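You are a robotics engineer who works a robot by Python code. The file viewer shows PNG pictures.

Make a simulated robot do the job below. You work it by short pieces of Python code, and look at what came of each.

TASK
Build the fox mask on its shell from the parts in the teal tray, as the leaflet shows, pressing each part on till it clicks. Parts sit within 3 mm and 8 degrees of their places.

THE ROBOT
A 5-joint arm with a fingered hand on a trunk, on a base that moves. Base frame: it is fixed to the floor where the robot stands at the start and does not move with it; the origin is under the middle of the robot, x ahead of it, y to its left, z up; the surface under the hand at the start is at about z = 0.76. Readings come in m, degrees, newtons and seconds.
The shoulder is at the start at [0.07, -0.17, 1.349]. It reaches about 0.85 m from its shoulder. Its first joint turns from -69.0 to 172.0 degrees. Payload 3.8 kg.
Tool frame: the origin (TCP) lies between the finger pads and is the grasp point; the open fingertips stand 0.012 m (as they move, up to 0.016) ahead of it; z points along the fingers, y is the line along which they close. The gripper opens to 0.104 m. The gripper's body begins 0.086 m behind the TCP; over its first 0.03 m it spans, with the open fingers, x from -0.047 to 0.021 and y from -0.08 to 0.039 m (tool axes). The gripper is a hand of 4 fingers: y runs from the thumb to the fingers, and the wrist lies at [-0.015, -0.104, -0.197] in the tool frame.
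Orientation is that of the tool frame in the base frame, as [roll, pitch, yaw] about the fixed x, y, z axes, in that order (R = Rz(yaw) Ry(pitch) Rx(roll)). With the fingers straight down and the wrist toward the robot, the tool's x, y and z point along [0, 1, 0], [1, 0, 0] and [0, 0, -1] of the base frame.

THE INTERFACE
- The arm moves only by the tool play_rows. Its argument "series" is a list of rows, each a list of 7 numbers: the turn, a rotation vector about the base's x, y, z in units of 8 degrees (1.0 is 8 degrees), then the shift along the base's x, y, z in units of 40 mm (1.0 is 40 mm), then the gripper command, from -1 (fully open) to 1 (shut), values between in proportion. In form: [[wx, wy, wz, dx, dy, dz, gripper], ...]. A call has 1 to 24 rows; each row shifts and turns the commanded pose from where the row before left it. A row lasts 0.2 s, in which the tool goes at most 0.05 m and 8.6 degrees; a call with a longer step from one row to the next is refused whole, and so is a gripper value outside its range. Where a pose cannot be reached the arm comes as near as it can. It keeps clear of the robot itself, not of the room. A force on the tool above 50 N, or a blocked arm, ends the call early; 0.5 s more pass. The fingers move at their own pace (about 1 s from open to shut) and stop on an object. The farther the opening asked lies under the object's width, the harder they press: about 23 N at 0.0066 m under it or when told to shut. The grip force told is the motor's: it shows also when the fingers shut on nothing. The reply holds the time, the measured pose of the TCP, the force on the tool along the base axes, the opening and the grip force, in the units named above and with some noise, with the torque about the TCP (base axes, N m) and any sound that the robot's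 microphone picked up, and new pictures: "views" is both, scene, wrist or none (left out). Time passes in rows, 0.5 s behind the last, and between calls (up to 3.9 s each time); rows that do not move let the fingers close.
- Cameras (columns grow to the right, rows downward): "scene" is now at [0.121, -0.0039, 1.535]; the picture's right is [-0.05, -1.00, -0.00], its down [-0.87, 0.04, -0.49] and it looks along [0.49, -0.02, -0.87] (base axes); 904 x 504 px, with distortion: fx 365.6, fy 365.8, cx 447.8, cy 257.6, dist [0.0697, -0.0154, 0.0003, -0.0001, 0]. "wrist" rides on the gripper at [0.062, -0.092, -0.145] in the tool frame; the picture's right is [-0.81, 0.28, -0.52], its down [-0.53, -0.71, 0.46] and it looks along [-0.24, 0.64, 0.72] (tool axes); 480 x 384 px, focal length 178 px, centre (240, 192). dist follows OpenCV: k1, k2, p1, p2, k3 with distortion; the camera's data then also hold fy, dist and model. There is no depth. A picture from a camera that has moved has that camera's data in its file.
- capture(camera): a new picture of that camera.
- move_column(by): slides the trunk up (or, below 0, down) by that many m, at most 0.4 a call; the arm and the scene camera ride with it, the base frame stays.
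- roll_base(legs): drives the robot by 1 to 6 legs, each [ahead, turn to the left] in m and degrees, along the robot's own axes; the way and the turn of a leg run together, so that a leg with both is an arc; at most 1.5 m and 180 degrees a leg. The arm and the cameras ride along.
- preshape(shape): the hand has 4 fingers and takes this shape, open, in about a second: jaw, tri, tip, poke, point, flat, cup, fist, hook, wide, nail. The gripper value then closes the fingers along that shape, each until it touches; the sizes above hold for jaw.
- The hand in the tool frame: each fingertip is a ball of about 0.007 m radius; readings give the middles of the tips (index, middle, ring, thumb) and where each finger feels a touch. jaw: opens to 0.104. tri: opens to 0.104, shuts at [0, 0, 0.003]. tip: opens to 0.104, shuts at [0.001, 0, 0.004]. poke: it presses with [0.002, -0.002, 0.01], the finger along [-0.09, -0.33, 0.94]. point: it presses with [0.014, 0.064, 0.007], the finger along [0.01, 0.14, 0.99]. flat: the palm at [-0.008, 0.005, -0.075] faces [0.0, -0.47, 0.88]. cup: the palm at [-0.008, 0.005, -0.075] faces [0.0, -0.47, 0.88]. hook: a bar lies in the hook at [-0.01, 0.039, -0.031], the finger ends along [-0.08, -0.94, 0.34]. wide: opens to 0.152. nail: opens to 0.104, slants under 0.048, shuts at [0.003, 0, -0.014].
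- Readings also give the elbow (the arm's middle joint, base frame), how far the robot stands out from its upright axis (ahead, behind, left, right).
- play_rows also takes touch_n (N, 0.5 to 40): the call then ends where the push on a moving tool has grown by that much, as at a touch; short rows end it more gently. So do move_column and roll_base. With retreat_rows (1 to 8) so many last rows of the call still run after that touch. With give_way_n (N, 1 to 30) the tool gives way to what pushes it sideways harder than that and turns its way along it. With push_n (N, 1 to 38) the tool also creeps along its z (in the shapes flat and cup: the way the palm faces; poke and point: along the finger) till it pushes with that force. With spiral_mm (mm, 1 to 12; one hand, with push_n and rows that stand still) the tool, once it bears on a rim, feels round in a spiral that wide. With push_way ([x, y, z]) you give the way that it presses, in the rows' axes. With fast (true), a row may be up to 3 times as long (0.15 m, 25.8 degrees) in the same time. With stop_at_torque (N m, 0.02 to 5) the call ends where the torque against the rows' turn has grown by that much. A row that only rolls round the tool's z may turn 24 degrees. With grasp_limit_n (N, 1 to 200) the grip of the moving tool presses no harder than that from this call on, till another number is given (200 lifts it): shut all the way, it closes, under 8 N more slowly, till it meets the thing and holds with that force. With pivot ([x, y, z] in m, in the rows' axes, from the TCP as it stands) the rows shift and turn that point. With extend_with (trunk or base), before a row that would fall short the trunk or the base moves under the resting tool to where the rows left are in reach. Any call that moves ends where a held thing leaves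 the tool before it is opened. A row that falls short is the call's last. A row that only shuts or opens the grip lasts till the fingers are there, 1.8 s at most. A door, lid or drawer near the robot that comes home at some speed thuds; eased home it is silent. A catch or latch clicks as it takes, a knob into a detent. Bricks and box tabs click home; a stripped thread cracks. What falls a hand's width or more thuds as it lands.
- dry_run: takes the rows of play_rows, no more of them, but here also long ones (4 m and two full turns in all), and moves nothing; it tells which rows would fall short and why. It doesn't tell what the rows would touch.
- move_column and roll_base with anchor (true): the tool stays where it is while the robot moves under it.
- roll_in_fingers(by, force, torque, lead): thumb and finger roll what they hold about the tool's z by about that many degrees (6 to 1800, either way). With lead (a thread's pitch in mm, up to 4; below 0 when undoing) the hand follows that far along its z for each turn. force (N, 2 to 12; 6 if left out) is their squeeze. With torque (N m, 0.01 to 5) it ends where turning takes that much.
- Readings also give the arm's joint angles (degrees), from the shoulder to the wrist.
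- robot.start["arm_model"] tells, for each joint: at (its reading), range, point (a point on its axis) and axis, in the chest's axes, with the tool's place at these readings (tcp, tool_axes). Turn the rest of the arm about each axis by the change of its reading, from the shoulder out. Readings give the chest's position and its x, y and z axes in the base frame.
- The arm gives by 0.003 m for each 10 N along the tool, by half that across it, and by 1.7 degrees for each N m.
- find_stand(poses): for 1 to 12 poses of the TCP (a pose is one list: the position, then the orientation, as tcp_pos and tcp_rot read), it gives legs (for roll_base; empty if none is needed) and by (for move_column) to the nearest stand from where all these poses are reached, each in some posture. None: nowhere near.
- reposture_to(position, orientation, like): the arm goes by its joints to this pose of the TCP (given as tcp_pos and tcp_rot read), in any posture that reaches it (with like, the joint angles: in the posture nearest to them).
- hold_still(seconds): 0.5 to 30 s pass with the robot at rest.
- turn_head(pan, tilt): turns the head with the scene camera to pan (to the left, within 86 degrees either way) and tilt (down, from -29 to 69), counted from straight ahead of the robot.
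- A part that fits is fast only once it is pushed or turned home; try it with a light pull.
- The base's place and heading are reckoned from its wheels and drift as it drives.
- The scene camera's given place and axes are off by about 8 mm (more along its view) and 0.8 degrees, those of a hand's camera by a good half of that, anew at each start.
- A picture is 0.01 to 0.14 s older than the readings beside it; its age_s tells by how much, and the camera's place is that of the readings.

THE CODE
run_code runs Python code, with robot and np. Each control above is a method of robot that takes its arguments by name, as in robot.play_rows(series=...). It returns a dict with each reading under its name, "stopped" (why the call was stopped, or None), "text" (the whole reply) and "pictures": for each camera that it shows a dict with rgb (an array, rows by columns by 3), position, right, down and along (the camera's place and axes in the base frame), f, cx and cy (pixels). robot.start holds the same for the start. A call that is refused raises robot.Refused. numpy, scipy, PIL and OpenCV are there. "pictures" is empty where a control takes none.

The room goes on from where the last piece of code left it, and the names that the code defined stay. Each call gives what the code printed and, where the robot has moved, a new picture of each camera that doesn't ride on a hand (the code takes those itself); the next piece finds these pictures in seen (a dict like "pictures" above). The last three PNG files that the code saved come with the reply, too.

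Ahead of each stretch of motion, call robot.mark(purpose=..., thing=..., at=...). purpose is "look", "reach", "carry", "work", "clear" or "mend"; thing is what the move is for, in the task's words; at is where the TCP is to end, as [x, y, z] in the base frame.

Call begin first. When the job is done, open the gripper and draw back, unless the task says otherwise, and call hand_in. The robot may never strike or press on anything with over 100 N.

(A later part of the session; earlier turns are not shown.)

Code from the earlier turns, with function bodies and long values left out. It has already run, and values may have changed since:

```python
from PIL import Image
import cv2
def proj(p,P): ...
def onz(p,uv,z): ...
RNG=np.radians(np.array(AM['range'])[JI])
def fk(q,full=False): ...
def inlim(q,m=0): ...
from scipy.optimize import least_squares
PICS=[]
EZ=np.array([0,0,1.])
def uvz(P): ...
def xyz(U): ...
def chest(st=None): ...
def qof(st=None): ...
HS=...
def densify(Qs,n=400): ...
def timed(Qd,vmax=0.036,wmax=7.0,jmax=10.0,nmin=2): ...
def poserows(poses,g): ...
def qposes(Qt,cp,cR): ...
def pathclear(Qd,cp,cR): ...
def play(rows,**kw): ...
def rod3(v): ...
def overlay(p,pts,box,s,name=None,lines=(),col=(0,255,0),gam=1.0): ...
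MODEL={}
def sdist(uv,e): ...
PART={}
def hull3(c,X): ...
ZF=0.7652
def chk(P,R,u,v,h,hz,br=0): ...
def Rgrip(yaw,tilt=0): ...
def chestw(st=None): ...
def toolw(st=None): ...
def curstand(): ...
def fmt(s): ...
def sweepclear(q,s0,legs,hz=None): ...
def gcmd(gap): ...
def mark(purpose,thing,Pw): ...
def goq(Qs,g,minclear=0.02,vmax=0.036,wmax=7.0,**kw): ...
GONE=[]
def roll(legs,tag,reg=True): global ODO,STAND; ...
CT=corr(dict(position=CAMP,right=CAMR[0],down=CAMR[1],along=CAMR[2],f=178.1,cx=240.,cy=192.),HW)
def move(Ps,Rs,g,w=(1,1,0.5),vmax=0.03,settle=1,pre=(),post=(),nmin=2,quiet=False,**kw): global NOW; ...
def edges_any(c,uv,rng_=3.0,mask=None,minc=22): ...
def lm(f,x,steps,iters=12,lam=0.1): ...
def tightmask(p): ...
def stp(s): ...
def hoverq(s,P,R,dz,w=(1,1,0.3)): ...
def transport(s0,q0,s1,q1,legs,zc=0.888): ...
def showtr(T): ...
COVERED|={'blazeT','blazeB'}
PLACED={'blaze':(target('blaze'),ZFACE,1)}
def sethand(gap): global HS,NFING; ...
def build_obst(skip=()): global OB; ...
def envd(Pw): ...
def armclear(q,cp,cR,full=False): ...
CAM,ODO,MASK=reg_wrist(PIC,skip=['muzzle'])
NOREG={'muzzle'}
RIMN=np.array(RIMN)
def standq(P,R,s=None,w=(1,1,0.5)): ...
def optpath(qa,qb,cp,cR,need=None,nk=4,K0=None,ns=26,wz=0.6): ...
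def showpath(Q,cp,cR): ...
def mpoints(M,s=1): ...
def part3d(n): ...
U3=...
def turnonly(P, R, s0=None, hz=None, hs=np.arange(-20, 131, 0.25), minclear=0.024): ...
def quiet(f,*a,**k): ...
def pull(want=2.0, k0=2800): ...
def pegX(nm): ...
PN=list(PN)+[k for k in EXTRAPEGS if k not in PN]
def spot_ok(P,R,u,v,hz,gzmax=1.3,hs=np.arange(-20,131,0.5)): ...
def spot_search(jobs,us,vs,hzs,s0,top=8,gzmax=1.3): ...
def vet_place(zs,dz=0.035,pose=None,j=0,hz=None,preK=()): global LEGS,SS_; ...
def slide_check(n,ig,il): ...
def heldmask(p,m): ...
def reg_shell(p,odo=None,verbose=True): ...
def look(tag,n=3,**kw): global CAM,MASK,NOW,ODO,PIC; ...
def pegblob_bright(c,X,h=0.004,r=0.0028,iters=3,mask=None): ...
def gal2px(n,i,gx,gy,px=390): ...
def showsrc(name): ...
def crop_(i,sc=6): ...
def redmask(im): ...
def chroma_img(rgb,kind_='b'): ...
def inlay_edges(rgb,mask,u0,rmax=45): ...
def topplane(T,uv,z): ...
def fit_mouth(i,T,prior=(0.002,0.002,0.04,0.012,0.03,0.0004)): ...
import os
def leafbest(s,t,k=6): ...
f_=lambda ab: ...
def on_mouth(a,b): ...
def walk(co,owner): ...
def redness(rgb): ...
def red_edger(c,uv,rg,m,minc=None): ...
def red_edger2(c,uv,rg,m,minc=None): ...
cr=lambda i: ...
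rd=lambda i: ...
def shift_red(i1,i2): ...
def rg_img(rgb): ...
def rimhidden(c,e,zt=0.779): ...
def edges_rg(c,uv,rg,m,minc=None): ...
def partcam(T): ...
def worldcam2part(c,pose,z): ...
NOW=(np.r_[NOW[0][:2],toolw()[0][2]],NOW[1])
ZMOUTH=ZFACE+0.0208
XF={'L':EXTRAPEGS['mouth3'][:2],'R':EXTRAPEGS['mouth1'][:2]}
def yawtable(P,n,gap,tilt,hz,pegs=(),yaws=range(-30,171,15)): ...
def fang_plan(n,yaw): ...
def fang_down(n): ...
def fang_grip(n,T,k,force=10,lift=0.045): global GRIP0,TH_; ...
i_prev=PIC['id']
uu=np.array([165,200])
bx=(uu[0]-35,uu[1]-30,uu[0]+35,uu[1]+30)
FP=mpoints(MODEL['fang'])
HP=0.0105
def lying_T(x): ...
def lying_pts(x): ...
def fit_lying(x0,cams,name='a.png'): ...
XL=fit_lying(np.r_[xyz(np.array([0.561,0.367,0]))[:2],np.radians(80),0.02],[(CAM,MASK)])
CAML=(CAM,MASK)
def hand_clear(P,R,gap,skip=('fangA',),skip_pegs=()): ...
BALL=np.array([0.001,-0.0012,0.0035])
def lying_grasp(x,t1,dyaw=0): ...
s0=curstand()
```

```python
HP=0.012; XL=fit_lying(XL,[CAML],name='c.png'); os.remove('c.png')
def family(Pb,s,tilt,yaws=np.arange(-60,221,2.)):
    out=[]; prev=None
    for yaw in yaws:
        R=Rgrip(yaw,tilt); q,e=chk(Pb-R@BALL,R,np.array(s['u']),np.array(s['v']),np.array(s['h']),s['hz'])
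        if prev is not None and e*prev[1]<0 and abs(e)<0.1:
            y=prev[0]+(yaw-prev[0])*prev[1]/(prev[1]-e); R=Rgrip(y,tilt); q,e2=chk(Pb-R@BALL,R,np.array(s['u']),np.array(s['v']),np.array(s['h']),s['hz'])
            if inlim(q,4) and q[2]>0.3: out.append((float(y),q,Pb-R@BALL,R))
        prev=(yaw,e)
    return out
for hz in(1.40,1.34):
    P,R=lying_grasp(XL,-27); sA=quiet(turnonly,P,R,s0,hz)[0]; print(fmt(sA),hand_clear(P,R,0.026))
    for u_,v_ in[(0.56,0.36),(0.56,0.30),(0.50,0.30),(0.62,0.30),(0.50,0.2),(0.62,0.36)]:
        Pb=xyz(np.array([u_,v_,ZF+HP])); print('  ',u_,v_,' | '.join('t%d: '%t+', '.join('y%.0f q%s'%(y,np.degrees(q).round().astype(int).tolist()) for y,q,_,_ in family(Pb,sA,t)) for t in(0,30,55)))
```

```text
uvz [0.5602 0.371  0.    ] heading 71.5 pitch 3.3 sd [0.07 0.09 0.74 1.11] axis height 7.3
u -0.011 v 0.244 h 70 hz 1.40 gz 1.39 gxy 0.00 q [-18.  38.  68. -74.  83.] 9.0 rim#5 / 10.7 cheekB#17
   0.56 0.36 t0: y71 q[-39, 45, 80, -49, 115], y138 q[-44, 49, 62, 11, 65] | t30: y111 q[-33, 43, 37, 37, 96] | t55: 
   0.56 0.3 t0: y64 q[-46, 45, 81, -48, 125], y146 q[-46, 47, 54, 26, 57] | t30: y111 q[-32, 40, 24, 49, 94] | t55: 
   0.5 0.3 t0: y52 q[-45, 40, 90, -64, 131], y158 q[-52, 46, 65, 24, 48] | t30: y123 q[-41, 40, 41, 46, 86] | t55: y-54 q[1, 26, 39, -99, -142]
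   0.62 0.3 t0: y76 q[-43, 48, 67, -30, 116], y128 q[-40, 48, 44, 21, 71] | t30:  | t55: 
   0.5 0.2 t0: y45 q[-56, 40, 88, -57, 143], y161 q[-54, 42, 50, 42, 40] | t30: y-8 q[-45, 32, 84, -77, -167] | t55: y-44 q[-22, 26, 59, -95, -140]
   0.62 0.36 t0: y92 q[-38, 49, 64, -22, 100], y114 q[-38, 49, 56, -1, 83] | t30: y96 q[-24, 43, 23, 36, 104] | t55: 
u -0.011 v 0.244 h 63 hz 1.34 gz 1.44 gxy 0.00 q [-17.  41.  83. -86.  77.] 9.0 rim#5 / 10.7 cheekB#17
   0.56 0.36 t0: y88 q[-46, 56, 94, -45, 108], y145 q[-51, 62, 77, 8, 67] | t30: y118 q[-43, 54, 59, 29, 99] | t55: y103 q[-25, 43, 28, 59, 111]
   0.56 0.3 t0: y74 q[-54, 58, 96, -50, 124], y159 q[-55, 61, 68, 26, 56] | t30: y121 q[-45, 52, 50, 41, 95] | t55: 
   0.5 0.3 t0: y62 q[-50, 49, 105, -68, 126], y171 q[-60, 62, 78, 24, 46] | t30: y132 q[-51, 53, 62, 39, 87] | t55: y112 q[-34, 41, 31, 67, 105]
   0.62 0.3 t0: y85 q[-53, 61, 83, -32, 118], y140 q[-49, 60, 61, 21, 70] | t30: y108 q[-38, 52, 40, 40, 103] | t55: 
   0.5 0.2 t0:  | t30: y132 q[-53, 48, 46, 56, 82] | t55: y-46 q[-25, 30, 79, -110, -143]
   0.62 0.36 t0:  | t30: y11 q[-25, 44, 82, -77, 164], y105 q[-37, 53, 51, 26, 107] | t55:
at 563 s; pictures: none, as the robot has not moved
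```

```python
for hz in(1.40,1.37,1.34):
    P,R=lying_grasp(XL,-27); sA=quiet(turnonly,P,R,s0,hz)[0]; print(fmt(sA))
    for u_ in(0.37,0.41,0.45,0.50,0.56):
        o=[]
        for v_ in(0.34,0.28,0.22,0.16):
            Pb=xyz(np.array([u_,v_,ZF+HP]))
            if (Pb[:2]@RIMN[:,:2].T-RIMN[:,2]).max()>-0.025: continue
            for y,q,P_,R__ in family(Pb,sA,55,np.arange(30,200,2.)): o.append('v%.2f y%.0f q%s cl %s'%(v_,y,np.degrees(q).round().astype(int).tolist(),hand_clear(P_,R__,0.026)))
        if o: print('  u',u_,'\n        '.join(o))
```

```text
u -0.011 v 0.244 h 70 hz 1.40 gz 1.39 gxy 0.00 q [-18.  38.  68. -74.  83.]
  u 0.37 v0.28 y116 q[-34, 26, 24, 74, 91] cl 6.7 rim#5 / 7.7 floor#13
  u 0.41 v0.34 y114 q[-31, 30, 28, 66, 96] cl 11.9 rim#0 / 7.7 floor#13
u -0.011 v 0.244 h 66 hz 1.37 gz 1.41 gxy 0.00 q [-18.  39.  76. -80.  80.]
  u 0.37 v0.28 y120 q[-45, 31, 47, 63, 91] cl 8.5 rim#5 / 7.7 floor#13
  u 0.41 v0.34 y118 q[-40, 34, 48, 57, 97] cl 10.9 rim#0 / 7.7 floor#13
        v0.28 y117 q[-39, 33, 36, 68, 95] cl 45.4 rim#5 / 7.7 floor#13
  u 0.45 v0.34 y114 q[-34, 36, 37, 61, 100] cl 20.8 rim#0 / 7.7 floor#13
        v0.28 y112 q[-32, 33, 21, 74, 99] cl 80.1 rim#0 / 7.7 floor#13
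  u 0.5 v0.34 y107 q[-26, 36, 21, 67, 104] cl 34.2 rim#0 / 7.7 floor#13
u -0.011 v 0.244 h 63 hz 1.34 gz 1.44 gxy 0.00 q [-17.  41.  83. -86.  77.]
  u 0.37 v0.28 y123 q[-51, 36, 60, 57, 92] cl 10.1 rim#5 / 7.7 floor#13
  u 0.41 v0.34 y120 q[-45, 40, 60, 51, 98] cl 10.1 rim#0 / 7.7 floor#13
        v0.28 y121 q[-46, 38, 51, 62, 96] cl 47.5 rim#5 / 7.7 floor#13
        v0.22 y119 q[-46, 36, 38, 73, 94] cl 33.8 rim#5 / 7.7 floor#13
  u 0.45 v0.34 y118 q[-41, 41, 52, 55, 101] cl 19.7 rim#0 / 7.7 floor#13
        v0.28 y118 q[-41, 39, 41, 66, 100] cl 78.3 rim#0 / 7.7 floor#13
        v0.22 y114 q[-38, 36, 24, 79, 99] cl 70.1 rim#5 / 7.7 floor#13
  u 0.5 v0.34 y112 q[-34, 42, 40, 59, 106] cl 32.4 rim#0 / 7.7 floor#13
        v0.28 y110 q[-33, 40, 26, 71, 104] cl 91.5 rim#0 / 7.7 floor#13
at 563 s; pictures: none, as the robot has not moved
```

```python
NOREG.add('fangA'); PART['fangA'].update(x=XL[0],y=XL[1]); build_obst(); sethand(0.028); s0=curstand(); T1_=-27
P,R=lying_grasp(XL,T1_); sA=turnonly(P,R,s0,1.40)[0]; q1=hoverq(sA,P,R,0.035)[0]; LEGS=[[0,sA['h']-s0['h']]]
TR=transport(s0,qof(),sA,q1,LEGS); showtr(TR)
if TR['A']: print(pathclear(densify([qof()]+TR['A'],30),*stp(s0))); showpath([qof()]+TR['A'],*stp(s0))
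if TR['B']: print(pathclear(densify([TR['qc']]+TR['B'],30),*stp(sA))); showpath([TR['qc']]+TR['B'],*stp(sA))
for u_,v_ in((0.41,0.34),(0.415,0.33),(0.40,0.32),(0.39,0.31)):
    Pb=xyz(np.array([u_,v_,ZF+HP])); print(u_,v_)
    for t in(56,45,30,15,0):
        for y,q,P_,R__ in family(Pb,sA,t,np.arange(20,210,2.)): print('    t',t,'y%.0f'%y,np.degrees(q).round().astype(int).tolist(),hand_clear(P_,R__,0.032),{k:round(v,3) for k,v in armclear(q,*stp(sA),True).items() if k in('shell','parts','shelf','leaf')})
for f in ['showpath','ikpos','optpath','hoverq','relpath']: showsrc(f)
```

```text
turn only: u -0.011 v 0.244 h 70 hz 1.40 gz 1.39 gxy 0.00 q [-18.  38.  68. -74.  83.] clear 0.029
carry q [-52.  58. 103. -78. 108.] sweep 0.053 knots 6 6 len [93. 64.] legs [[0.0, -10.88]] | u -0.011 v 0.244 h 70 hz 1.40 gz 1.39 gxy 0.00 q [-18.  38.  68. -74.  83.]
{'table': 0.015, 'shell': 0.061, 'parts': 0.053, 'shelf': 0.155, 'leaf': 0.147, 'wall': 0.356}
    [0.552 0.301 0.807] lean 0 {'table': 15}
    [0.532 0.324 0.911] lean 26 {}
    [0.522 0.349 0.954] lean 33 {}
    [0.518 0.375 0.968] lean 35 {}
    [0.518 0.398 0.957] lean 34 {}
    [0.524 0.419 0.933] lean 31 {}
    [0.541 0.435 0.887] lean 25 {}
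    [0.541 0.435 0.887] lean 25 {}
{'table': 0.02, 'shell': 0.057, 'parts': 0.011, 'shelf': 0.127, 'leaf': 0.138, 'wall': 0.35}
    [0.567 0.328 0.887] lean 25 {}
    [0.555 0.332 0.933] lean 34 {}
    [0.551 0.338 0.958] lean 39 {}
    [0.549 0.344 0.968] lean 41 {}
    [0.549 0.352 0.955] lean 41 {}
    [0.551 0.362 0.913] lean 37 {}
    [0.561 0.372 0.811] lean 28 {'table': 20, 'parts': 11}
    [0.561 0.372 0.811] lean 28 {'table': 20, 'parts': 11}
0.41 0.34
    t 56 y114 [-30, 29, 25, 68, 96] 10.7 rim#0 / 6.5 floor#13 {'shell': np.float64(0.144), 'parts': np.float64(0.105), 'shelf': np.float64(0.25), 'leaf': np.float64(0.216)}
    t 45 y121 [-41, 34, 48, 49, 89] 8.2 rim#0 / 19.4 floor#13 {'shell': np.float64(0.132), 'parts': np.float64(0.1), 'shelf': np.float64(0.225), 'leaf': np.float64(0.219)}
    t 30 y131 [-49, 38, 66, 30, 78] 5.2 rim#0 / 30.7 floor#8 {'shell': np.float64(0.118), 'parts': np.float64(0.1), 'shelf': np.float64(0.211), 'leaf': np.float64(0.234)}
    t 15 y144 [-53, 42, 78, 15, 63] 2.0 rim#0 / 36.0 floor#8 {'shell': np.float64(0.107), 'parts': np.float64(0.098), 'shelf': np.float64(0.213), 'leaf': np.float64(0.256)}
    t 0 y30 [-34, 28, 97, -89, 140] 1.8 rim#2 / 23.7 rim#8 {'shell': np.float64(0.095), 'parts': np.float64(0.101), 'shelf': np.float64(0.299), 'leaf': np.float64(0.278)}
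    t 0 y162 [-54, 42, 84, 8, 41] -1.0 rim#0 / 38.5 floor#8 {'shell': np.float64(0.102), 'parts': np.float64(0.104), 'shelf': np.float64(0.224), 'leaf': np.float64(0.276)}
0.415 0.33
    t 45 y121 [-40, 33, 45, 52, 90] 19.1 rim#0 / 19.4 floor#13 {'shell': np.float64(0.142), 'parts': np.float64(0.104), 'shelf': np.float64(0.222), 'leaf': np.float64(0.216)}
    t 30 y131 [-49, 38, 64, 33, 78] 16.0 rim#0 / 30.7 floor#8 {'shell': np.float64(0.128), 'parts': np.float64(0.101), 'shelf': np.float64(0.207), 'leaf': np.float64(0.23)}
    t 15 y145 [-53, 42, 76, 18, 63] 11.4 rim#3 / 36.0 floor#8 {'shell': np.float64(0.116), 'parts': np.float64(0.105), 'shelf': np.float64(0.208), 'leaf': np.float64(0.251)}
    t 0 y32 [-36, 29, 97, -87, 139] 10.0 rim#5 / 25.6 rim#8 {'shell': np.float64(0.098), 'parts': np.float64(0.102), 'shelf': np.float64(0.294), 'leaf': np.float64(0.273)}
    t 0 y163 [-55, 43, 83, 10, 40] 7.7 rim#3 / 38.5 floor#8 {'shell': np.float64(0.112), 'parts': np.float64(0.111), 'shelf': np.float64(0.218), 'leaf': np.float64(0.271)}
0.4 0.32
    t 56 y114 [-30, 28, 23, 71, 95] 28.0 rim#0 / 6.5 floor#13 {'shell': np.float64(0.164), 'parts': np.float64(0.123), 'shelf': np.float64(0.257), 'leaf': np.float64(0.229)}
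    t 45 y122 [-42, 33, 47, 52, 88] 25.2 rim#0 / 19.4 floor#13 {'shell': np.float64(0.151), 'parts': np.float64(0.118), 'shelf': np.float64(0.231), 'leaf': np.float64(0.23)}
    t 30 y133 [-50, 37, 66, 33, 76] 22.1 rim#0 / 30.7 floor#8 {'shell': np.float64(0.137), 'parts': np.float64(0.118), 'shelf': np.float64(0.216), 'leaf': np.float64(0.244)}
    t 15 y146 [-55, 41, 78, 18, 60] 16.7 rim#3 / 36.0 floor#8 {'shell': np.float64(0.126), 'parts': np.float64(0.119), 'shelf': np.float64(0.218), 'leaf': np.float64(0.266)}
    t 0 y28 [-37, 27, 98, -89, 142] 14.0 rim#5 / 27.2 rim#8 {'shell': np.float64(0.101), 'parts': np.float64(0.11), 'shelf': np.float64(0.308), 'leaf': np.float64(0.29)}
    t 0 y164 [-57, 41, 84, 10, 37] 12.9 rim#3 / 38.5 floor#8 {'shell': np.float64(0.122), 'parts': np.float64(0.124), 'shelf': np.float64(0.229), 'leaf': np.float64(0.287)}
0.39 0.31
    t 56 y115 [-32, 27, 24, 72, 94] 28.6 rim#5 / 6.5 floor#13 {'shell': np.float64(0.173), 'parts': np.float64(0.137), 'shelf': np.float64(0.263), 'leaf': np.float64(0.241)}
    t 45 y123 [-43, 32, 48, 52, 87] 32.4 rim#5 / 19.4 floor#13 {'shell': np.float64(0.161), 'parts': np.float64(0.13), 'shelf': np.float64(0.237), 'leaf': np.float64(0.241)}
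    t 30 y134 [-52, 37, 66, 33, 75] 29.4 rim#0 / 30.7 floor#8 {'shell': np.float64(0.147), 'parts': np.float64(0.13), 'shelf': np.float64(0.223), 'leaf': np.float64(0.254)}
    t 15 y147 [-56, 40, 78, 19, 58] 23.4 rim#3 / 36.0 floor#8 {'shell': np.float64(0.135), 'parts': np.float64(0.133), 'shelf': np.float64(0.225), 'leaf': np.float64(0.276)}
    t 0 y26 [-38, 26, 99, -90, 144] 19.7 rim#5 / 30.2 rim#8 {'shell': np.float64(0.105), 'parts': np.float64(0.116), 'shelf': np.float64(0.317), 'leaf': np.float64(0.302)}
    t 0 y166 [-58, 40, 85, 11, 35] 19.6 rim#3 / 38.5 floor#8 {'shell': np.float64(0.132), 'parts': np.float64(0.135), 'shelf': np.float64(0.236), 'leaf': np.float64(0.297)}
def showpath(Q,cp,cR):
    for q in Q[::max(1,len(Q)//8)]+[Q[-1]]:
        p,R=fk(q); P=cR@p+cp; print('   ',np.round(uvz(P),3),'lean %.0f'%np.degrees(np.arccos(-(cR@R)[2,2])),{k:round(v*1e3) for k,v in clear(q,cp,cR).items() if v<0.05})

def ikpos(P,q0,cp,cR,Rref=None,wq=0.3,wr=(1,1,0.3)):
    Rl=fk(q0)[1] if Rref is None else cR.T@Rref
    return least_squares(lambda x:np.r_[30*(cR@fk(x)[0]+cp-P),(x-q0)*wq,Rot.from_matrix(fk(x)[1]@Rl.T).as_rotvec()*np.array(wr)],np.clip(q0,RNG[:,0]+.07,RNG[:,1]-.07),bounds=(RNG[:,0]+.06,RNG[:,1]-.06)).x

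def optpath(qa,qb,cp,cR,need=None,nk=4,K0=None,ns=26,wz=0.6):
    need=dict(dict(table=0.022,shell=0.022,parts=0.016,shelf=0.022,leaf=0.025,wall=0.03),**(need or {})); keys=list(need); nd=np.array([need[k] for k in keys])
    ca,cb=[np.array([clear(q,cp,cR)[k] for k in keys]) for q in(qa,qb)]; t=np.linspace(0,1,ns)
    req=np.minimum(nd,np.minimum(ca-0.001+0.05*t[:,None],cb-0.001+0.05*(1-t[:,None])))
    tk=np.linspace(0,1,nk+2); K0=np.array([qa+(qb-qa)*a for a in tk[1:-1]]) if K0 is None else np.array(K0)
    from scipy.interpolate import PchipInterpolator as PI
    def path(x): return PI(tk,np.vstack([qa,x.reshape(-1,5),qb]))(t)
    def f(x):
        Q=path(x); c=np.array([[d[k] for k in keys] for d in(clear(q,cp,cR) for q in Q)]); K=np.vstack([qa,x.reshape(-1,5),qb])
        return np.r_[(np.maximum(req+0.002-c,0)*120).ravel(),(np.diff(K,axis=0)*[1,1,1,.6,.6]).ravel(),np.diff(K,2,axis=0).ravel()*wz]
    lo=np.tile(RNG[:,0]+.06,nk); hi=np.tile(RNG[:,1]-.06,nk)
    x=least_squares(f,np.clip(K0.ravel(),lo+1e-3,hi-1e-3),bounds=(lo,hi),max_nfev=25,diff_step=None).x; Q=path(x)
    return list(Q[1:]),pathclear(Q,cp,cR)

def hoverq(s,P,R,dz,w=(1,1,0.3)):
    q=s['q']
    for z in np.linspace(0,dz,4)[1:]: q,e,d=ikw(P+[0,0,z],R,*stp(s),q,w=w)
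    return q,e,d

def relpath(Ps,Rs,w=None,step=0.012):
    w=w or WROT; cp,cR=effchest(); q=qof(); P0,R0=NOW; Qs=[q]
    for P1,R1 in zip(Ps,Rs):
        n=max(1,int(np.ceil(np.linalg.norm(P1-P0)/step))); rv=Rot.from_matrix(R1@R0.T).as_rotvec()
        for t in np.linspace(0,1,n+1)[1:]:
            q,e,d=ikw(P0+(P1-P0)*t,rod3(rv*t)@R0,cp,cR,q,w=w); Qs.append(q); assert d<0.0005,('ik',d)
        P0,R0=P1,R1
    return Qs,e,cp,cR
at 563 s; pictures: none, as the robot has not moved
```

```python
sethand(0.028); print('sweep',sweepclear(qof(),s0,LEGS,1.40))
K,cl=optpath(qof(),q1,*stp(sA),nk=2,ns=16,need=dict(table=0.015,parts=0.014)); print(cl); showpath([qof()]+K,*stp(sA))
cp,cR=stp(sA)
for q in K[-8:]:
    p_,R__=fk(q); print(hand_clear(cR@p_+cp,cR@R__,0.028,skip=()),end=' ; ')
```

```text
sweep {'table': 0.015, 'shell': 0.132, 'parts': 0.059, 'shelf': 0.166, 'leaf': 0.147, 'wall': 0.353}
{'table': 0.015, 'shell': 0.055, 'parts': 0.011, 'shelf': 0.141, 'leaf': 0.122, 'wall': 0.319}
    [0.552 0.193 0.807] lean 0 {'table': 15}
    [0.572 0.213 0.81 ] lean 6 {'table': 18}
    [0.586 0.232 0.814] lean 11 {'table': 20}
    [0.595 0.25  0.817] lean 16 {'table': 23}
    [0.593 0.265 0.815] lean 20 {'table': 21}
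    [0.586 0.284 0.811] lean 23 {'table': 18}
    [0.578 0.314 0.81 ] lean 26 {'table': 17, 'parts': 42}
    [0.567 0.351 0.81 ] lean 27 {'table': 18, 'parts': 15}
    [0.561 0.372 0.811] lean 28 {'table': 20, 'parts': 11}
87.7 fangA#5 / 64.9 floor#8 ; 79.3 fangA#5 / 62.9 floor#8 ; 69.0 fangA#5 / 61.5 floor#8 ; 57.6 fangA#5 / 59.4 cheekB#17 ; 45.6 fangA#5 / 49.8 cheekB#17 ; 32.5 fangA#1 / 41.7 cheekB#17 ; 19.1 fangA#1 / 39.1 cheekB#17 ; 14.5 fangA#1 / 41.5 cheekB#17 ;
at 563 s; pictures: none, as the robot has not moved
```

```python
CUR=dict(n='fangA',G=dict(a=0,b=0,phi=0,dz=HP,tilt=0,w=0.0146),gap=0.028,label='fang'); mark('mend','fang',P)
r,p=roll(LEGS,'fangA_mend'); assert not r['stopped']
sA,e=standq(P,R,dict(curstand(),hz=1.40),w=(1,1,0.5)); print('residual',e.round(2)); q1=hoverq(sA,P,R,0.035)[0]
K,cl=optpath(qof(),q1,*chestw(),nk=2,ns=16,need=dict(table=0.015,parts=0.014)); print(cl)
r=goq(K,gcmd(0.028),minclear=0.009); assert not r['stopped']
look('fangA_lying_hover',8); XL2=fit_lying(XL,[(CAM,MASK)]); print('shift mm',((XL2-XL)*[1e3,1e3,57.3,57.3]).round(2))
```

```text
scene reg n 88 e 0.07 shift mm -0.4 -3.4 deg 0.31 | stand u -0.011 v 0.241 h 69.5
residual [ 0.14  0.18 -0.22]
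{'table': 0.015, 'shell': 0.054, 'parts': 0.011, 'shelf': 0.14, 'leaf': 0.122, 'wall': 0.318}
err mm [ 0.4 -2.1 -0.7] deg [0.09 0.01 0.01] dq [-0.2  0.1 -0.1  0.3  0.2] rows 9 
reg 185 x [ 0.94 -0.26  0.09  0.05  0.01 -0.43] parts 1 leaf 38 pegs 0 res [0.2, 0.04]
uvz [0.561  0.3698 0.    ] heading 70.5 pitch 3.5 sd [0.08 0.13 0.8  0.85] axis height 7.3
shift mm [ 0.36 -1.32 -1.08  0.2 ]
at 569 s; pictures: scene, a.png
```

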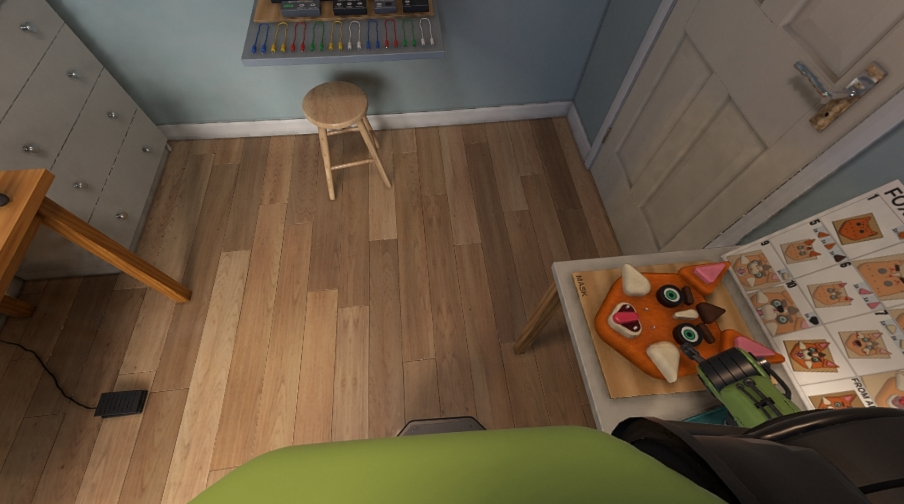

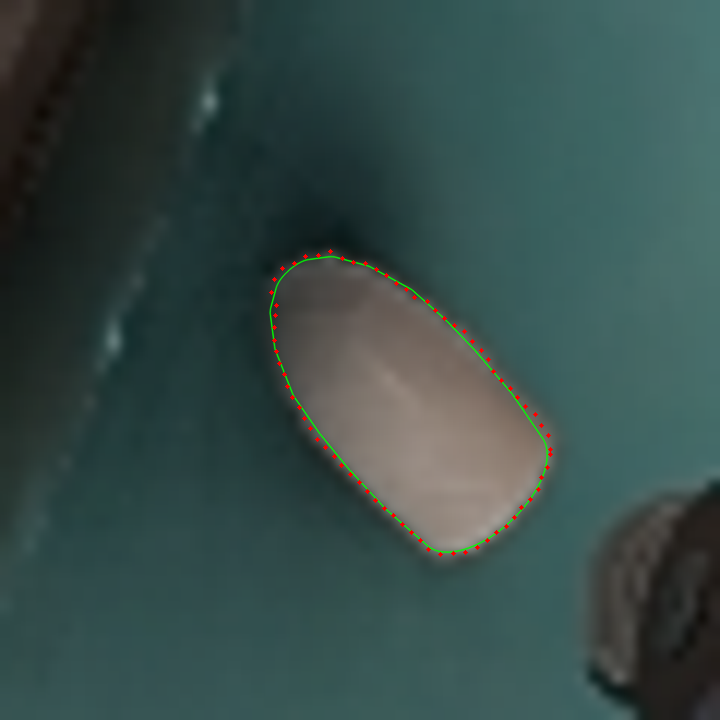

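```python
XL=XL2*0.7+XL*0.3; P,R=lying_grasp(XL,T1_); P=P+[0,0,0.0008]; print(hand_clear(P,R,0.028)); mark('mend','fang',P)
r=move([P+[0,0,0.018],P],[R,R],gcmd(0.028),vmax=0.005,settle=1,touch_n=2.0,w=(1,1,0.5))
look('fangA_lying_around',6); XL3=fit_lying(XL,[(CAM,MASK)]); print('shift mm',((XL3-XL)*[1e3,1e3,57.3,57.3]).round(2))
Rp,tp=lying_T(XL3); pc=tp+Rp@[0,0,HP]; tips=np.array([r['fingertips'][j] for j in(0,3)])
for nm,(Pt,Rt) in(('camera',NOW),('reading',toolw())): print(nm,'tip heights',((tips@Rt.T+Pt)[:,2]-ZF).round(4),'pinch point in tool',((pc-Pt)@Rt*1e3).round(1),'tips along axis',(((tips@Rt.T+Pt)-tp)@Rp[:,2]*1e3).round(1))
```

```text
9.7 rim#5 / 11.5 cheekB#17
move res [ 0.01  0.01 -0.02] reading-plan mm [ 0.8 -0.7 -1. ] F [-0.7, -0.4, 1.7] gap 0.0277 0.0 | stopped in row 10: the force on the tool changed by as much as was asked; the commanded pose now lies on the row's line, as far along as the tool got {'touch': [[0.003, 0.0223, 0.0116], None, None, [0.0032, -0.0247, 0.0109]], "joints allow a turn about the tool's z of": [0.0, 0.0], 'stopped in row 10': "the force on the tool changed by as much as was asked; the commanded pose now lies on the row's line, as far along as the tool got"}
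reg 186 x [ 1.12 -0.87  0.13  0.   -0.04  0.27] parts 1 leaf 26 pegs 0 res [0.2, 0.05]
uvz [0.561  0.3711 0.    ] heading 75.0 pitch 3.3 sd [0.14 0.21 1.23 0.99] axis height 7.3
shift mm [ 0.49  0.84  4.24 -0.11]
camera tip heights [0.0078 0.0088] pinch point in tool [ 1.2 -0.6  4.5] tips along axis [ 9.3 12.5]
reading tip heights [0.0066 0.0077] pinch point in tool [ 2.5 -3.4  2.5] tips along axis [ 7.2 10.3]
at 572 s; pictures: scene, a.png
```

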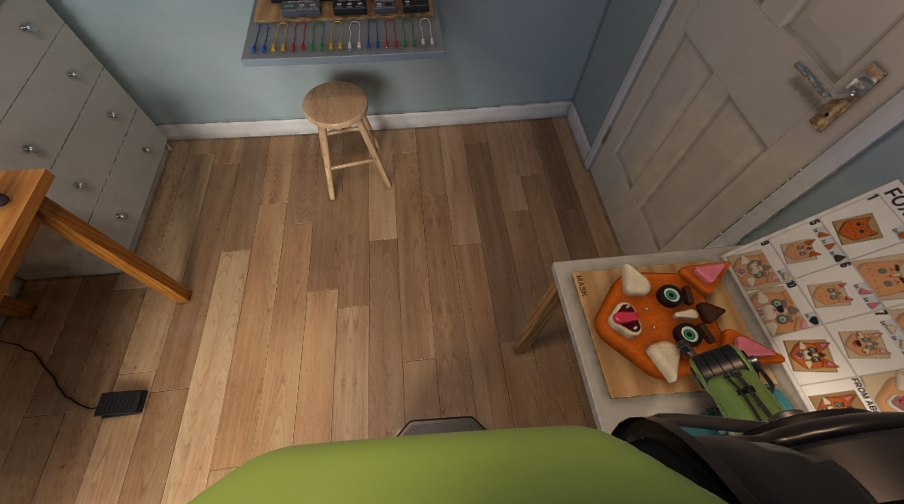

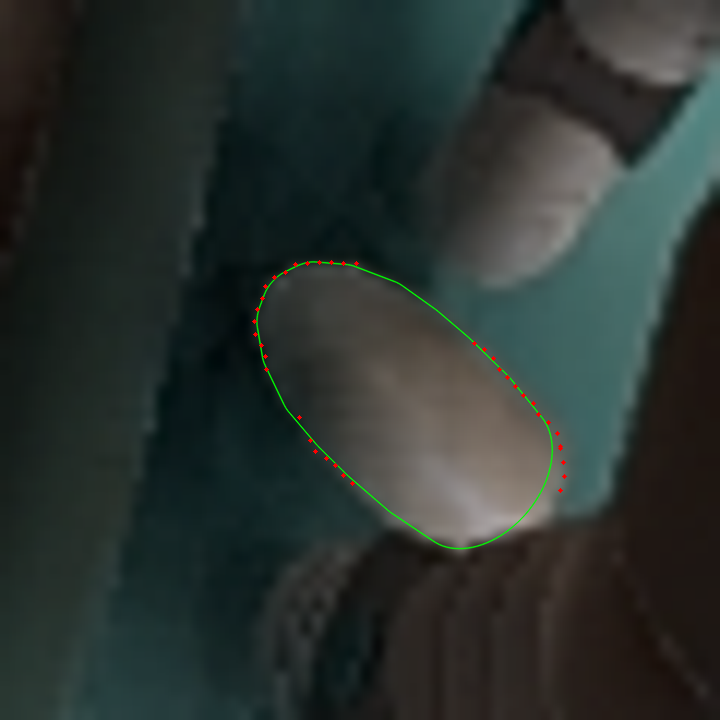

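```python
r=play([[0]*6+[1.0]]*3,grasp_limit_n=3); print(r['text'])
look('fangA_lying_grip',6); uu=proj(CT,BALL).astype(int); overlay(dict(CT,rgb=PIC['rgb']),[],(uu[0]-35,uu[1]-35,uu[0]+35,uu[1]+35),10,'a.png',gam=0.55)
```

```text
time_s: 572.8
tcp_pos: [0.6569, 0.1634, 0.7761]
tcp_rot: [-179.9, 27.1, 70.2]
ft_force: [0.7, -0.7, 1.5]
mean force: [0.11, -0.06, 1.49]
torque: [-0.02, -0.03, -0.01]
finger_gap: 0.0116
gripper_force: 3.2
shape: tip
fingertips: [[0.0013, 0.0126, 0.0042], [-0.0091, -0.0027, -0.0469], [-0.0248, -0.0068, -0.0567], [0.0004, -0.0132, 0.0038]]
touch: [[0.0022, 0.0107, 0.0078], -, -, [-0.0004, -0.0068, 0.0046]]
joint angles: [-17.1, 37.9, 0.0, 67.9, 0.0, -75.1, 82.9]
elbow: [0.4333, 0.1101, 1.1326]
joints allow a turn about the tool's z of: [0.0, 0.0]
trunk travel left (down, up): [-0.852, 0.088]
robot x, y, heading: [0.0718, 0.2237, 68.9]
stands out: [0.303, 0.272, 0.309, 0.608]
chest position: [0.0719, 0.2257, 1.4]
chest axes: [[0.3603, 0.9328, 0.0], [-0.9328, 0.3603, 0.0003], [0.0002, -0.0001, 1.0]]
head pan, tilt: [-2.8, 60.7]
reg 187 x [-0.06 -0.02  0.03  0.01 -0.05  0.3 ] parts 1 leaf 27 pegs 0 res [0.19, 0.05]
at 573 s; pictures: scene, a.png
```

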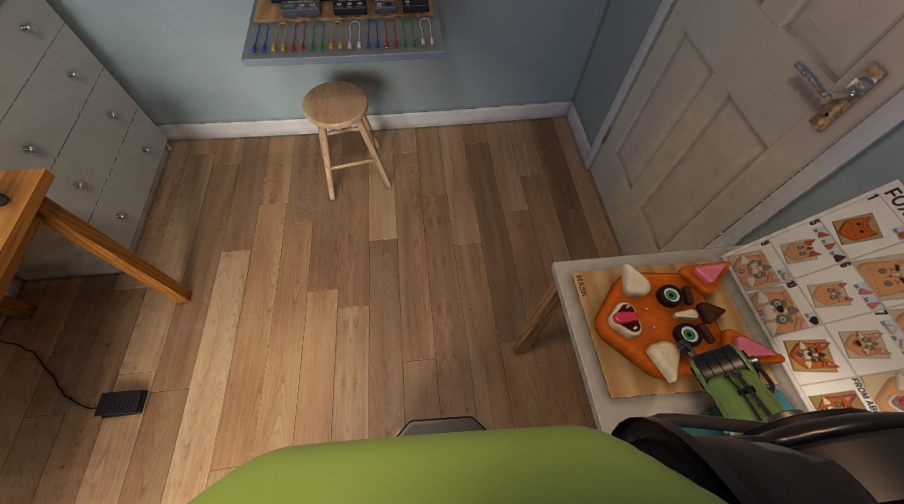

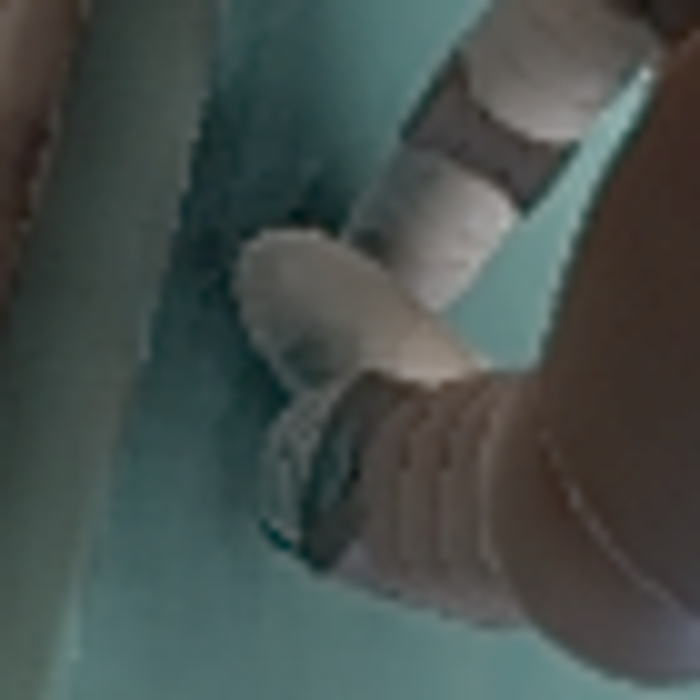

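```python
GONE.append('fangA'); build_obst(); Rp,tp=lying_T(XL*0.5+XL3*0.5); TG_=(NOW[1].T@Rp,NOW[1].T@(tp-NOW[0])); igrip=PIC['id']
mark('mend','fang',xyz(np.array([0.40,0.325,ZF+HP])))
r=move([NOW[0]+[0,0,0.03]],[NOW[1]],1.0,vmax=0.007,settle=1,w=(1,1,0.3)); print(r['fingertips'])
look('fangA_lying_lift',6)
def fang_inhand(p,T,prior=(0.002,0.002,0.002,0.15,0.15),name='a.png',minc=20,rngs=(4,3,2),usetouch=True):
    R0,t0=T; c0=t0+R0@[0,0,HP]; cam=dict(CT,rgb=p['rgb']); m=tightmask(p); tc=p['state'].get('touch'); tc=np.array([tc[0],tc[3]]) if usetouch and tc and tc[0] and tc[3] else None
    def Tx(x): R=rod3(R0[:,0]*x[3]+R0[:,1]*x[4])@R0; return R,c0+x[:3]-R@[0,0,HP]
    x=np.zeros(5); X=lambda x:FP@Tx(x)[0].T+Tx(x)[1]
    for rg in rngs:
        E=edges_any(cam,proj(CT,X(x)),rg,m,minc)
        def f(x):
            r=sdist(proj(CT,X(x)),E)/0.35; r=np.sign(r)*np.sqrt(np.log1p(r*r))*0.7; R,t=Tx(x)
            return np.r_[r,x/prior,[] if tc is None else ((tc.mean(0)-t)@R)[:2]/0.0007]
        x,r,sd=lm(f,x,[1e-4,1e-4,1e-4,.003,.003])
    R,t=Tx(x); k=[1e3,1e3,1e3,57.3,57.3]; print('d',(x*k).round(1),'sd',(sd*k).round(1),'n',len(E),'base in tool',(t*1e3).round(1),'axis',R[:,2].round(3),'pinch in fang',None if tc is None else ((tc-t)@R*1e3).round(1).tolist())
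    uu=proj(CT,X(x)).mean(0).astype(int); bx=(uu[0]-32,uu[1]-32,uu[0]+32,uu[1]+32); im=overlay(cam,[],bx,11,lines=[hull3(CT,X(x))],gam=0.65)
    for a in E: cv2.circle(im,tuple(np.round((a-bx[:2]+.5)*11-.5).astype(int).tolist()),2,(255,0,0),-1)
    if name: Image.fromarray(im).save(name)
    return R,t
print('expected axis',TG_[0][:,2].round(3),(TG_[1]*1e3).round(1)); TH_=fang_inhand(PIC,TG_)
```

```text
move res [-1.01 -1.39  4.78] reading-plan mm [ 1.1 -0.4 -0.9] F [-0.2, 0.8, 0.6] gap 0.0072 2.9 |  {'touch': [[-0.0001, 0.0079, 0.0052], None, None, [-0.0004, -0.0071, 0.0051]], "joints allow a turn about the tool's z of": [0.0, 0.0]}
[[0.0013, 0.0129, 0.0048], [-0.008, -0.0028, -0.0527], [-0.0255, -0.0063, -0.0597], [0.0004, -0.0122, 0.0029]]
reg 188 x [-1.92  1.34 -0.12  0.01 -0.01  0.2 ] parts 1 leaf 38 pegs 0 res [0.17, 0.04]
expected axis [ 0.915 -0.036 -0.403] [-9.8 -0.9  9.6]
d [-0.3  1.5  0.1  0.3  7.1] sd [0.6 0.4 0.6 3.6 4.4] n 43 base in tool [-10.6   0.6   8.3] axis [ 0.958 -0.031 -0.287] pinch in fang [[0.1, -7.6, 10.8], [-0.2, 7.4, 11.0]]
at 575 s; pictures: scene, a.png
```

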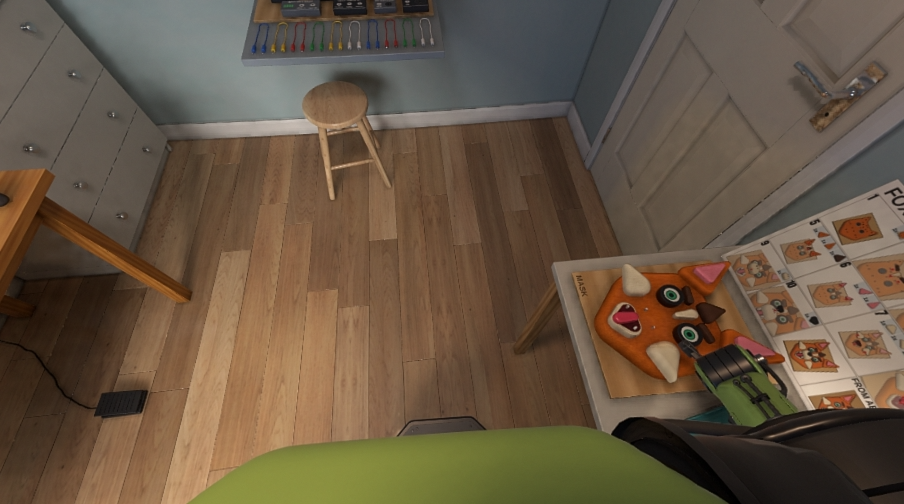

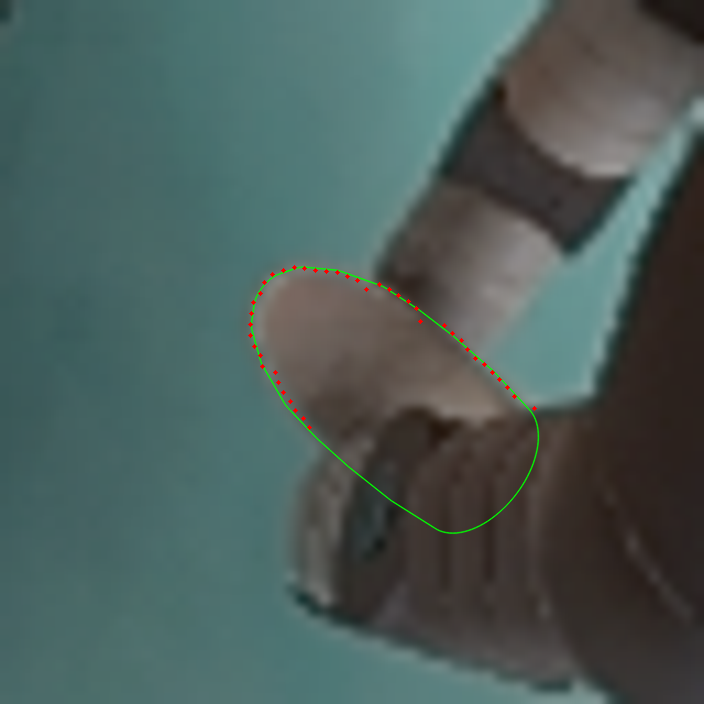

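```python
TG2=fang_inhand(PICS[igrip],TG_,prior=(0.002,0.002,0.001,0.08,0.01),name='c.png',minc=12,usetouch=False); a=np.array(Image.open('c.png')); os.remove('c.png')
TH2=fang_inhand(PIC,TG2,prior=(0.0007,0.001,0.0007,0.05,0.2),name='c.png'); b=np.array(Image.open('c.png')); os.remove('c.png')
uu=proj(CT,BALL).astype(int); bx=(uu[0]-32,uu[1]-32,uu[0]+32,uu[1]+32)
g1,g2=[cv2.cvtColor(overlay(dict(CT,rgb=PICS[i]['rgb']),[],bx,11,gam=0.55),cv2.COLOR_RGB2LAB)[...,1] for i in(igrip,PIC['id'])]; nn_=lambda g:np.clip((g.astype(float)-110)*9,0,255).astype(np.uint8)
Image.fromarray(np.hstack([a,b,np.dstack([nn_(g1),nn_(g2),nn_(g2)])])).save('a.png')
```

```text
d [ 0.6  1.6 -0.5 -2.   0. ] sd [0.3 0.7 0.9 1.5 0.6] n 46 base in tool [-9.3  1.1  9.1] axis [ 0.913 -0.071 -0.401] pinch in fang None
d [-0.3 -0.2  0.3 -0.2  3.7] sd [0.4 0.3 0.5 2.  2.5] n 42 base in tool [-9.8  1.   8.6] axis [ 0.937 -0.075 -0.342] pinch in fang [[0.2, -7.7, 9.7], [-0.1, 7.3, 10.6]]
at 575 s; pictures: none, as the robot has not moved
```

```python
TH_=TH2; PINCH=TH_[1]+TH_[0]@[0,0,0.0102]; print('pinch point in tool',PINCH*1e3); sethand(0.012); s0=curstand(); cp,cR=chestw()
for u_,v_ in((0.40,0.325),(0.395,0.325),(0.39,0.32)):
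    Pb=xyz(np.array([u_,v_,ZF+0.0125]))
    for y,q,P_,R__ in family(Pb,s0,56,np.arange(90,140,2.)): print(u_,v_,'y%.0f'%y,np.degrees(q).round(),hand_clear(P_,R__,0.03),'fang axis',(R__@TH_[0][:,2]).round(2))
Pb=xyz(np.array([0.395,0.322,ZF+0.0125])); y,qS,PS_,RS_=family(Pb,s0,56,np.arange(90,140,2.))[0]; sS=dict(s0,q=qS); q1,e,d=hoverq(sS,PS_,RS_,0.025); print(np.degrees(qof()).round(),np.degrees(q1).round(),e.round(1))
K,cl=optpath(qof(),q1,cp,cR,nk=3,ns=22,need=dict(table=0.02,parts=0.016)); print(cl); showpath([qof()]+K,cp,cR)
print([hand_clear(cR@fk(q)[0]+cp,cR@fk(q)[1],0.012) for q in K[::3]])
```

```text
pinch point in tool [-0.2446  0.1976  5.1429]
0.4 0.325 y115 [-31.  28.  26.  69.  95.] 23.3 rim#0 / 7.0 floor#13 fang axis [-0.17  0.19  0.97]
0.395 0.325 y115 [-32.  28.  28.  68.  95.] 22.0 rim#0 / 7.0 floor#13 fang axis [-0.17  0.19  0.97]
0.39 0.32 y115 [-33.  28.  29.  68.  94.] 25.7 rim#0 / 7.0 floor#13 fang axis [-0.17  0.19  0.97]
[-23.  41.  78. -79.  83.] [-39.  32.  40.  65.  95.] [0.2 0.3 5.1]
{'table': 0.014, 'shell': 0.023, 'parts': 0.018, 'shelf': 0.136, 'leaf': 0.071, 'wall': 0.233}
    [0.56  0.373 0.808] lean 28 {'table': 17, 'parts': 38}
    [0.634 0.426 0.851] lean 20 {'shell': 40, 'parts': 35}
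    [0.676 0.486 0.883] lean 15 {'shell': 45, 'parts': 18}
    [0.681 0.547 0.894] lean 17 {'parts': 46}
    [0.647 0.626 0.9  ] lean 31 {'parts': 45}
    [0.588 0.693 0.923] lean 48 {}
    [0.523 0.726 0.965] lean 63 {}
    [0.454 0.726 1.023] lean 78 {}
    [0.41  0.706 1.054] lean 86 {}
    [0.401 0.632 0.982] lean 83 {}
    [0.402 0.452 0.853] lean 68 {'shell': 23, 'parts': 20}
    [0.398 0.32  0.804] lean 56 {'table': 14}
['40.0 rim#1 / 54.4 shell#8', '22.7 pinkA#1 / 46.2 pinkA#8', '60.4 shell#1 / 70.6 pinkA#8', '65.2 pinkB#0 / 78.4 pinkB#13', '145.1 cheekA#5 / 133.5 pinkB#13', '197.5 cheekA#5 / 128.4 cheekB#18', '61.2 tongue#1 / 47.4 cheekB#15']
at 575 s; pictures: none, as the robot has not moved
```

```python
def arcpath(qa,qb,cp,cR,up=0.02,side=np.zeros(3),n=24,ease=1.0):
    Pa,Pb=[cR@fk(q)[0]+cp for q in(qa,qb)]; Q=[qa]
    for t in np.linspace(0,1,n+1)[1:-1]:
        P=Pa+(Pb-Pa)*t+(EZ*up+side)*4*t*(1-t); w=qa[3:]+(qb[3:]-qa[3:])*t**ease
        s=least_squares(lambda x:cR@fk(np.r_[x,w])[0]+cp-P,Q[-1][:3],bounds=(RNG[:3,0]+0.02,RNG[:3,1]-0.02),x_scale=1,ftol=1e-12,xtol=1e-12,gtol=1e-12); Q.append(np.r_[s.x,w])
        if np.abs(s.fun).max()>0.001: print('short by',(s.fun*1e3).round())
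    return Q[1:]+[qb]
K=arcpath(qof(),q1,cp,cR,up=0.015)
for q in K[1::2]:
    p_,R__=fk(q); P_=cR@p_+cp; R__=cR@R__; print(np.degrees(q).round().astype(int),uvz(P_).round(3),'y incl %.0f'%np.degrees(np.arcsin(R__[2,1])),hand_clear(P_,R__,0.012),round(armclear(q,cp,cR),3))
print(quiet(robot.dry_run,series=poserows(qposes(timed(densify([qof()]+K),0.036,7.0),*chest()),1.0)[:24])['text'][:600])
```

```text
[-35  45  88 -67  84] [0.547 0.368 0.812] y incl -1 35.5 rim#0 / 57.7 rim#8 0.072
[-44  49  93 -55  85] [0.533 0.364 0.816] y incl -4 36.2 rim#0 / 67.6 shell#6 0.078
[-51  53  95 -43  86] [0.52  0.36  0.818] y incl -7 36.9 rim#0 / 70.3 rim#6 0.083
[-56  56  94 -31  87] [0.506 0.355 0.82 ] y incl -9 37.4 rim#0 / 71.7 rim#6 0.087
[-59  59  92 -19  88] [0.493 0.351 0.821] y incl -11 37.7 rim#0 / 72.3 rim#6 0.089
[-61  59  89  -7  89] [0.479 0.347 0.821] y incl -12 37.8 rim#0 / 72.5 rim#6 0.089
[-60  56  84   5  90] [0.466 0.342 0.82 ] y incl -11 37.8 rim#0 / 72.4 rim#6 0.086
[-58  52  78  17  91] [0.452 0.338 0.818] y incl -10 37.6 rim#0 / 72.1 rim#6 0.08
[-55  47  71  29  92] [0.439 0.333 0.816] y incl -7 37.1 rim#0 / 66.8 floor#13 0.07
[-51  42  62  41  93] [0.425 0.329 0.813] y incl -5 36.4 rim#0 / 55.7 floor#13 0.059
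[-45  37  52  53  94] [0.412 0.325 0.809] y incl -2 35.5 rim#0 / 43.7 floor#13 0.047
[-39  32  40  65  95] [0.398 0.32  0.804] y incl -0 34.6 rim#0 / 31.4 floor#13 0.035
every row is in reach
fingertips at the last pose, as now bent (base frame): [[0.494, 0.178, 0.8], [0.506, 0.124, 0.825], [0.511, 0.109, 0.814], [0.473, 0.164, 0.8]]
at 575 s; pictures: scene
```

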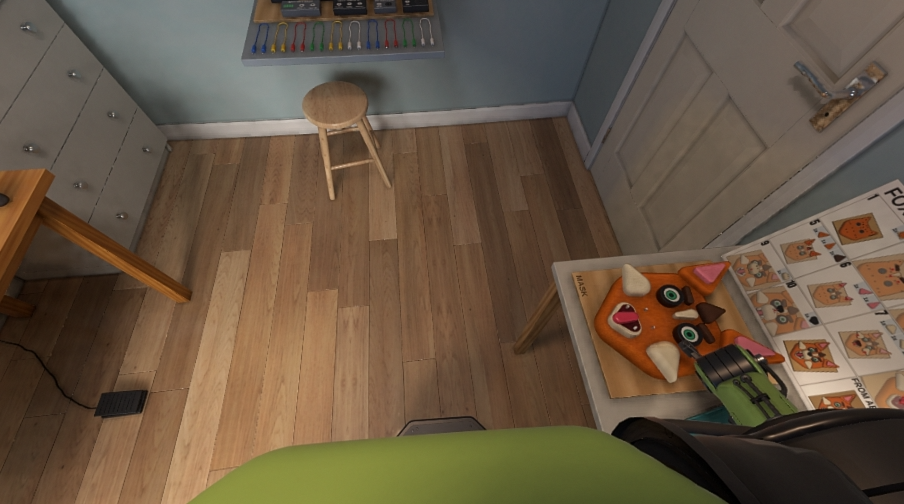

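```python
mark('mend','fang',PS_); r=goq(K,1.0,minclear=0.012,wmax=6.0); print(r['finger_gap'],r['gripper_force'],r.get('touch')); assert not r['stopped']
look('fangA_over_spot',6); TH3=fang_inhand(PIC,TH_,prior=(0.0007,0.001,0.0007,0.05,0.15))
Rw=NOW[1]@TH3[0]; X=(FP@TH3[0].T+TH3[1])@NOW[1].T+NOW[0]; print('axis in world',Rw[:,2].round(2),'lean %.1f'%np.degrees(np.arccos(Rw[2,2])),'lowest point over floor %.1f'%((X[:,2].min()-ZF)*1e3),'reading z - camera z %.1f'%((toolw()[0][2]-NOW[0][2])*1e3))
```

```text
err mm [-1.3 -0.6 -0.9] deg [0.12 0.16 0.19] dq [-0.3 -0.   0.5 -0.2  0. ] rows 22 
0.008 2.8 [[0.0003, 0.008, 0.0053], None, None, [0.001, -0.0071, 0.0054]]
reg 189 x [1.4  1.06 0.06 0.02 0.03 0.62] parts 0 leaf 39 pegs 1 res [0.05, 0.33]
d [-0.3 -0.2  0.5 -0.3 -1.8] sd [0.4 0.3 0.5 2.1 2.6] n 44 base in tool [-10.    0.8   9.5] axis [ 0.925 -0.08  -0.371] pinch in fang [[-0.0, -8.0, 10.5], [0.3, 7.0, 12.3]]
axis in world [-0.17  0.14  0.98] lean 12.4 lowest point over floor 24.7 reading z - camera z -2.1
at 579 s; pictures: scene, a.png
```

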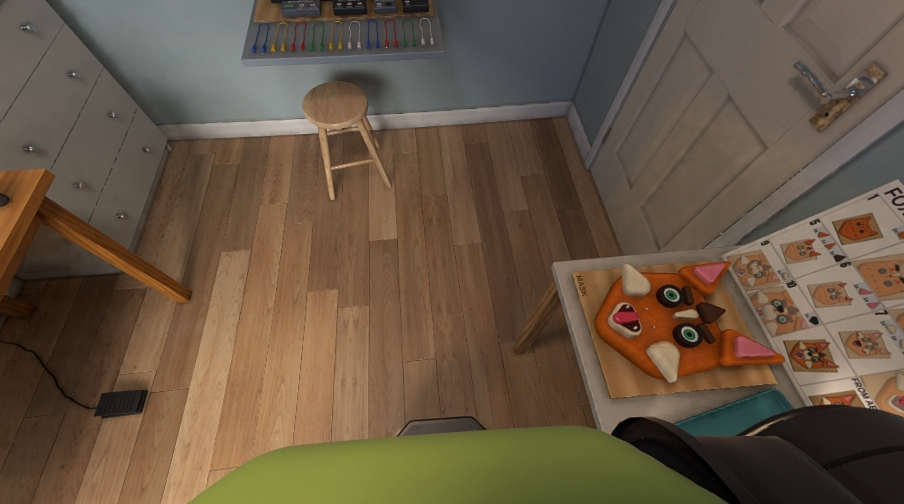

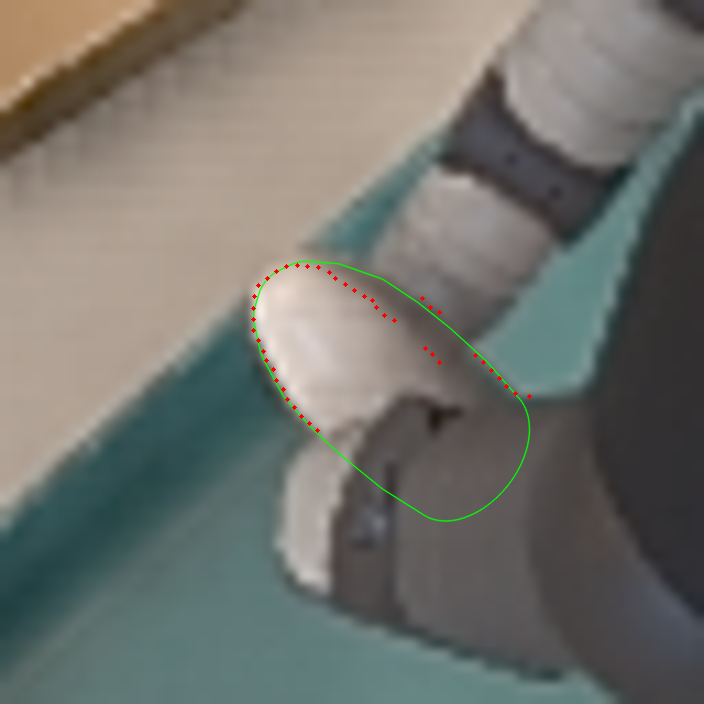

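```python
TH_=TH3; P0_=NOW[0].copy(); R0_=Rgrip(115,56); z0=toolw()[0][2]
r=move([P0_-[0,0,0.0255]],[R0_],1.0,vmax=0.004,settle=1,touch_n=1.3,w=(1,1,0.3)); print('went down %.1f'%((z0-toolw()[0][2])*1e3),r['fingertips'])
look('fangA_set',6); TH4=fang_inhand(PIC,TH_,prior=(0.0007,0.001,0.0007,0.05,0.15))
Rw=NOW[1]@TH4[0]; X=(FP@TH4[0].T+TH4[1])@NOW[1].T+NOW[0]; print('axis in world',Rw[:,2].round(2),'lean %.1f'%np.degrees(np.arccos(Rw[2,2])),'lowest point over floor %.1f'%((X[:,2].min()-ZF)*1e3),'reading z - camera z %.1f'%((toolw()[0][2]-NOW[0][2])*1e3))
```

```text
move res [0.02 0.01 0.26] reading-plan mm [ 2.   0.6 -1.6] F [-0.2, 0.1, 0.3] gap 0.0086 2.7 | stopped in row 9: the force on the tool changed by as much as was asked; the commanded pose now lies on the row's line, as far along as the tool got {'touch': [[0.0007, 0.0083, 0.0052], None, None, [0.0, -0.0071, 0.0049]], "joints allow a turn about the tool's z of": [0.0, 0.0], 'stopped in row 9': "the force on the tool changed by as much as was asked; the commanded pose now lies on the row's line, as far along as the tool got"}
went down 25.0 [[0.0004, 0.0121, 0.0043], [-0.008, -0.0028, -0.0527], [-0.0255, -0.0063, -0.0597], [0.0007, -0.0136, 0.0031]]
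reg 190 x [-0.37  0.    0.    0.05  0.01  1.02] parts 0 leaf 36 pegs 1 res [0.04, 0.5]
d [ 0.1  0.3 -0.1  0.4  2.1] sd [0.4 0.3 0.5 2.  2.5] n 43 base in tool [-10.    1.1   9. ] axis [ 0.939 -0.073 -0.337] pinch in fang [[0.1, -8.0, 10.8], [-0.5, 7.4, 11.4]]
axis in world [-0.17  0.19  0.97] lean 14.7 lowest point over floor 0.5 reading z - camera z -3.0
at 582 s; pictures: scene, a.png
```

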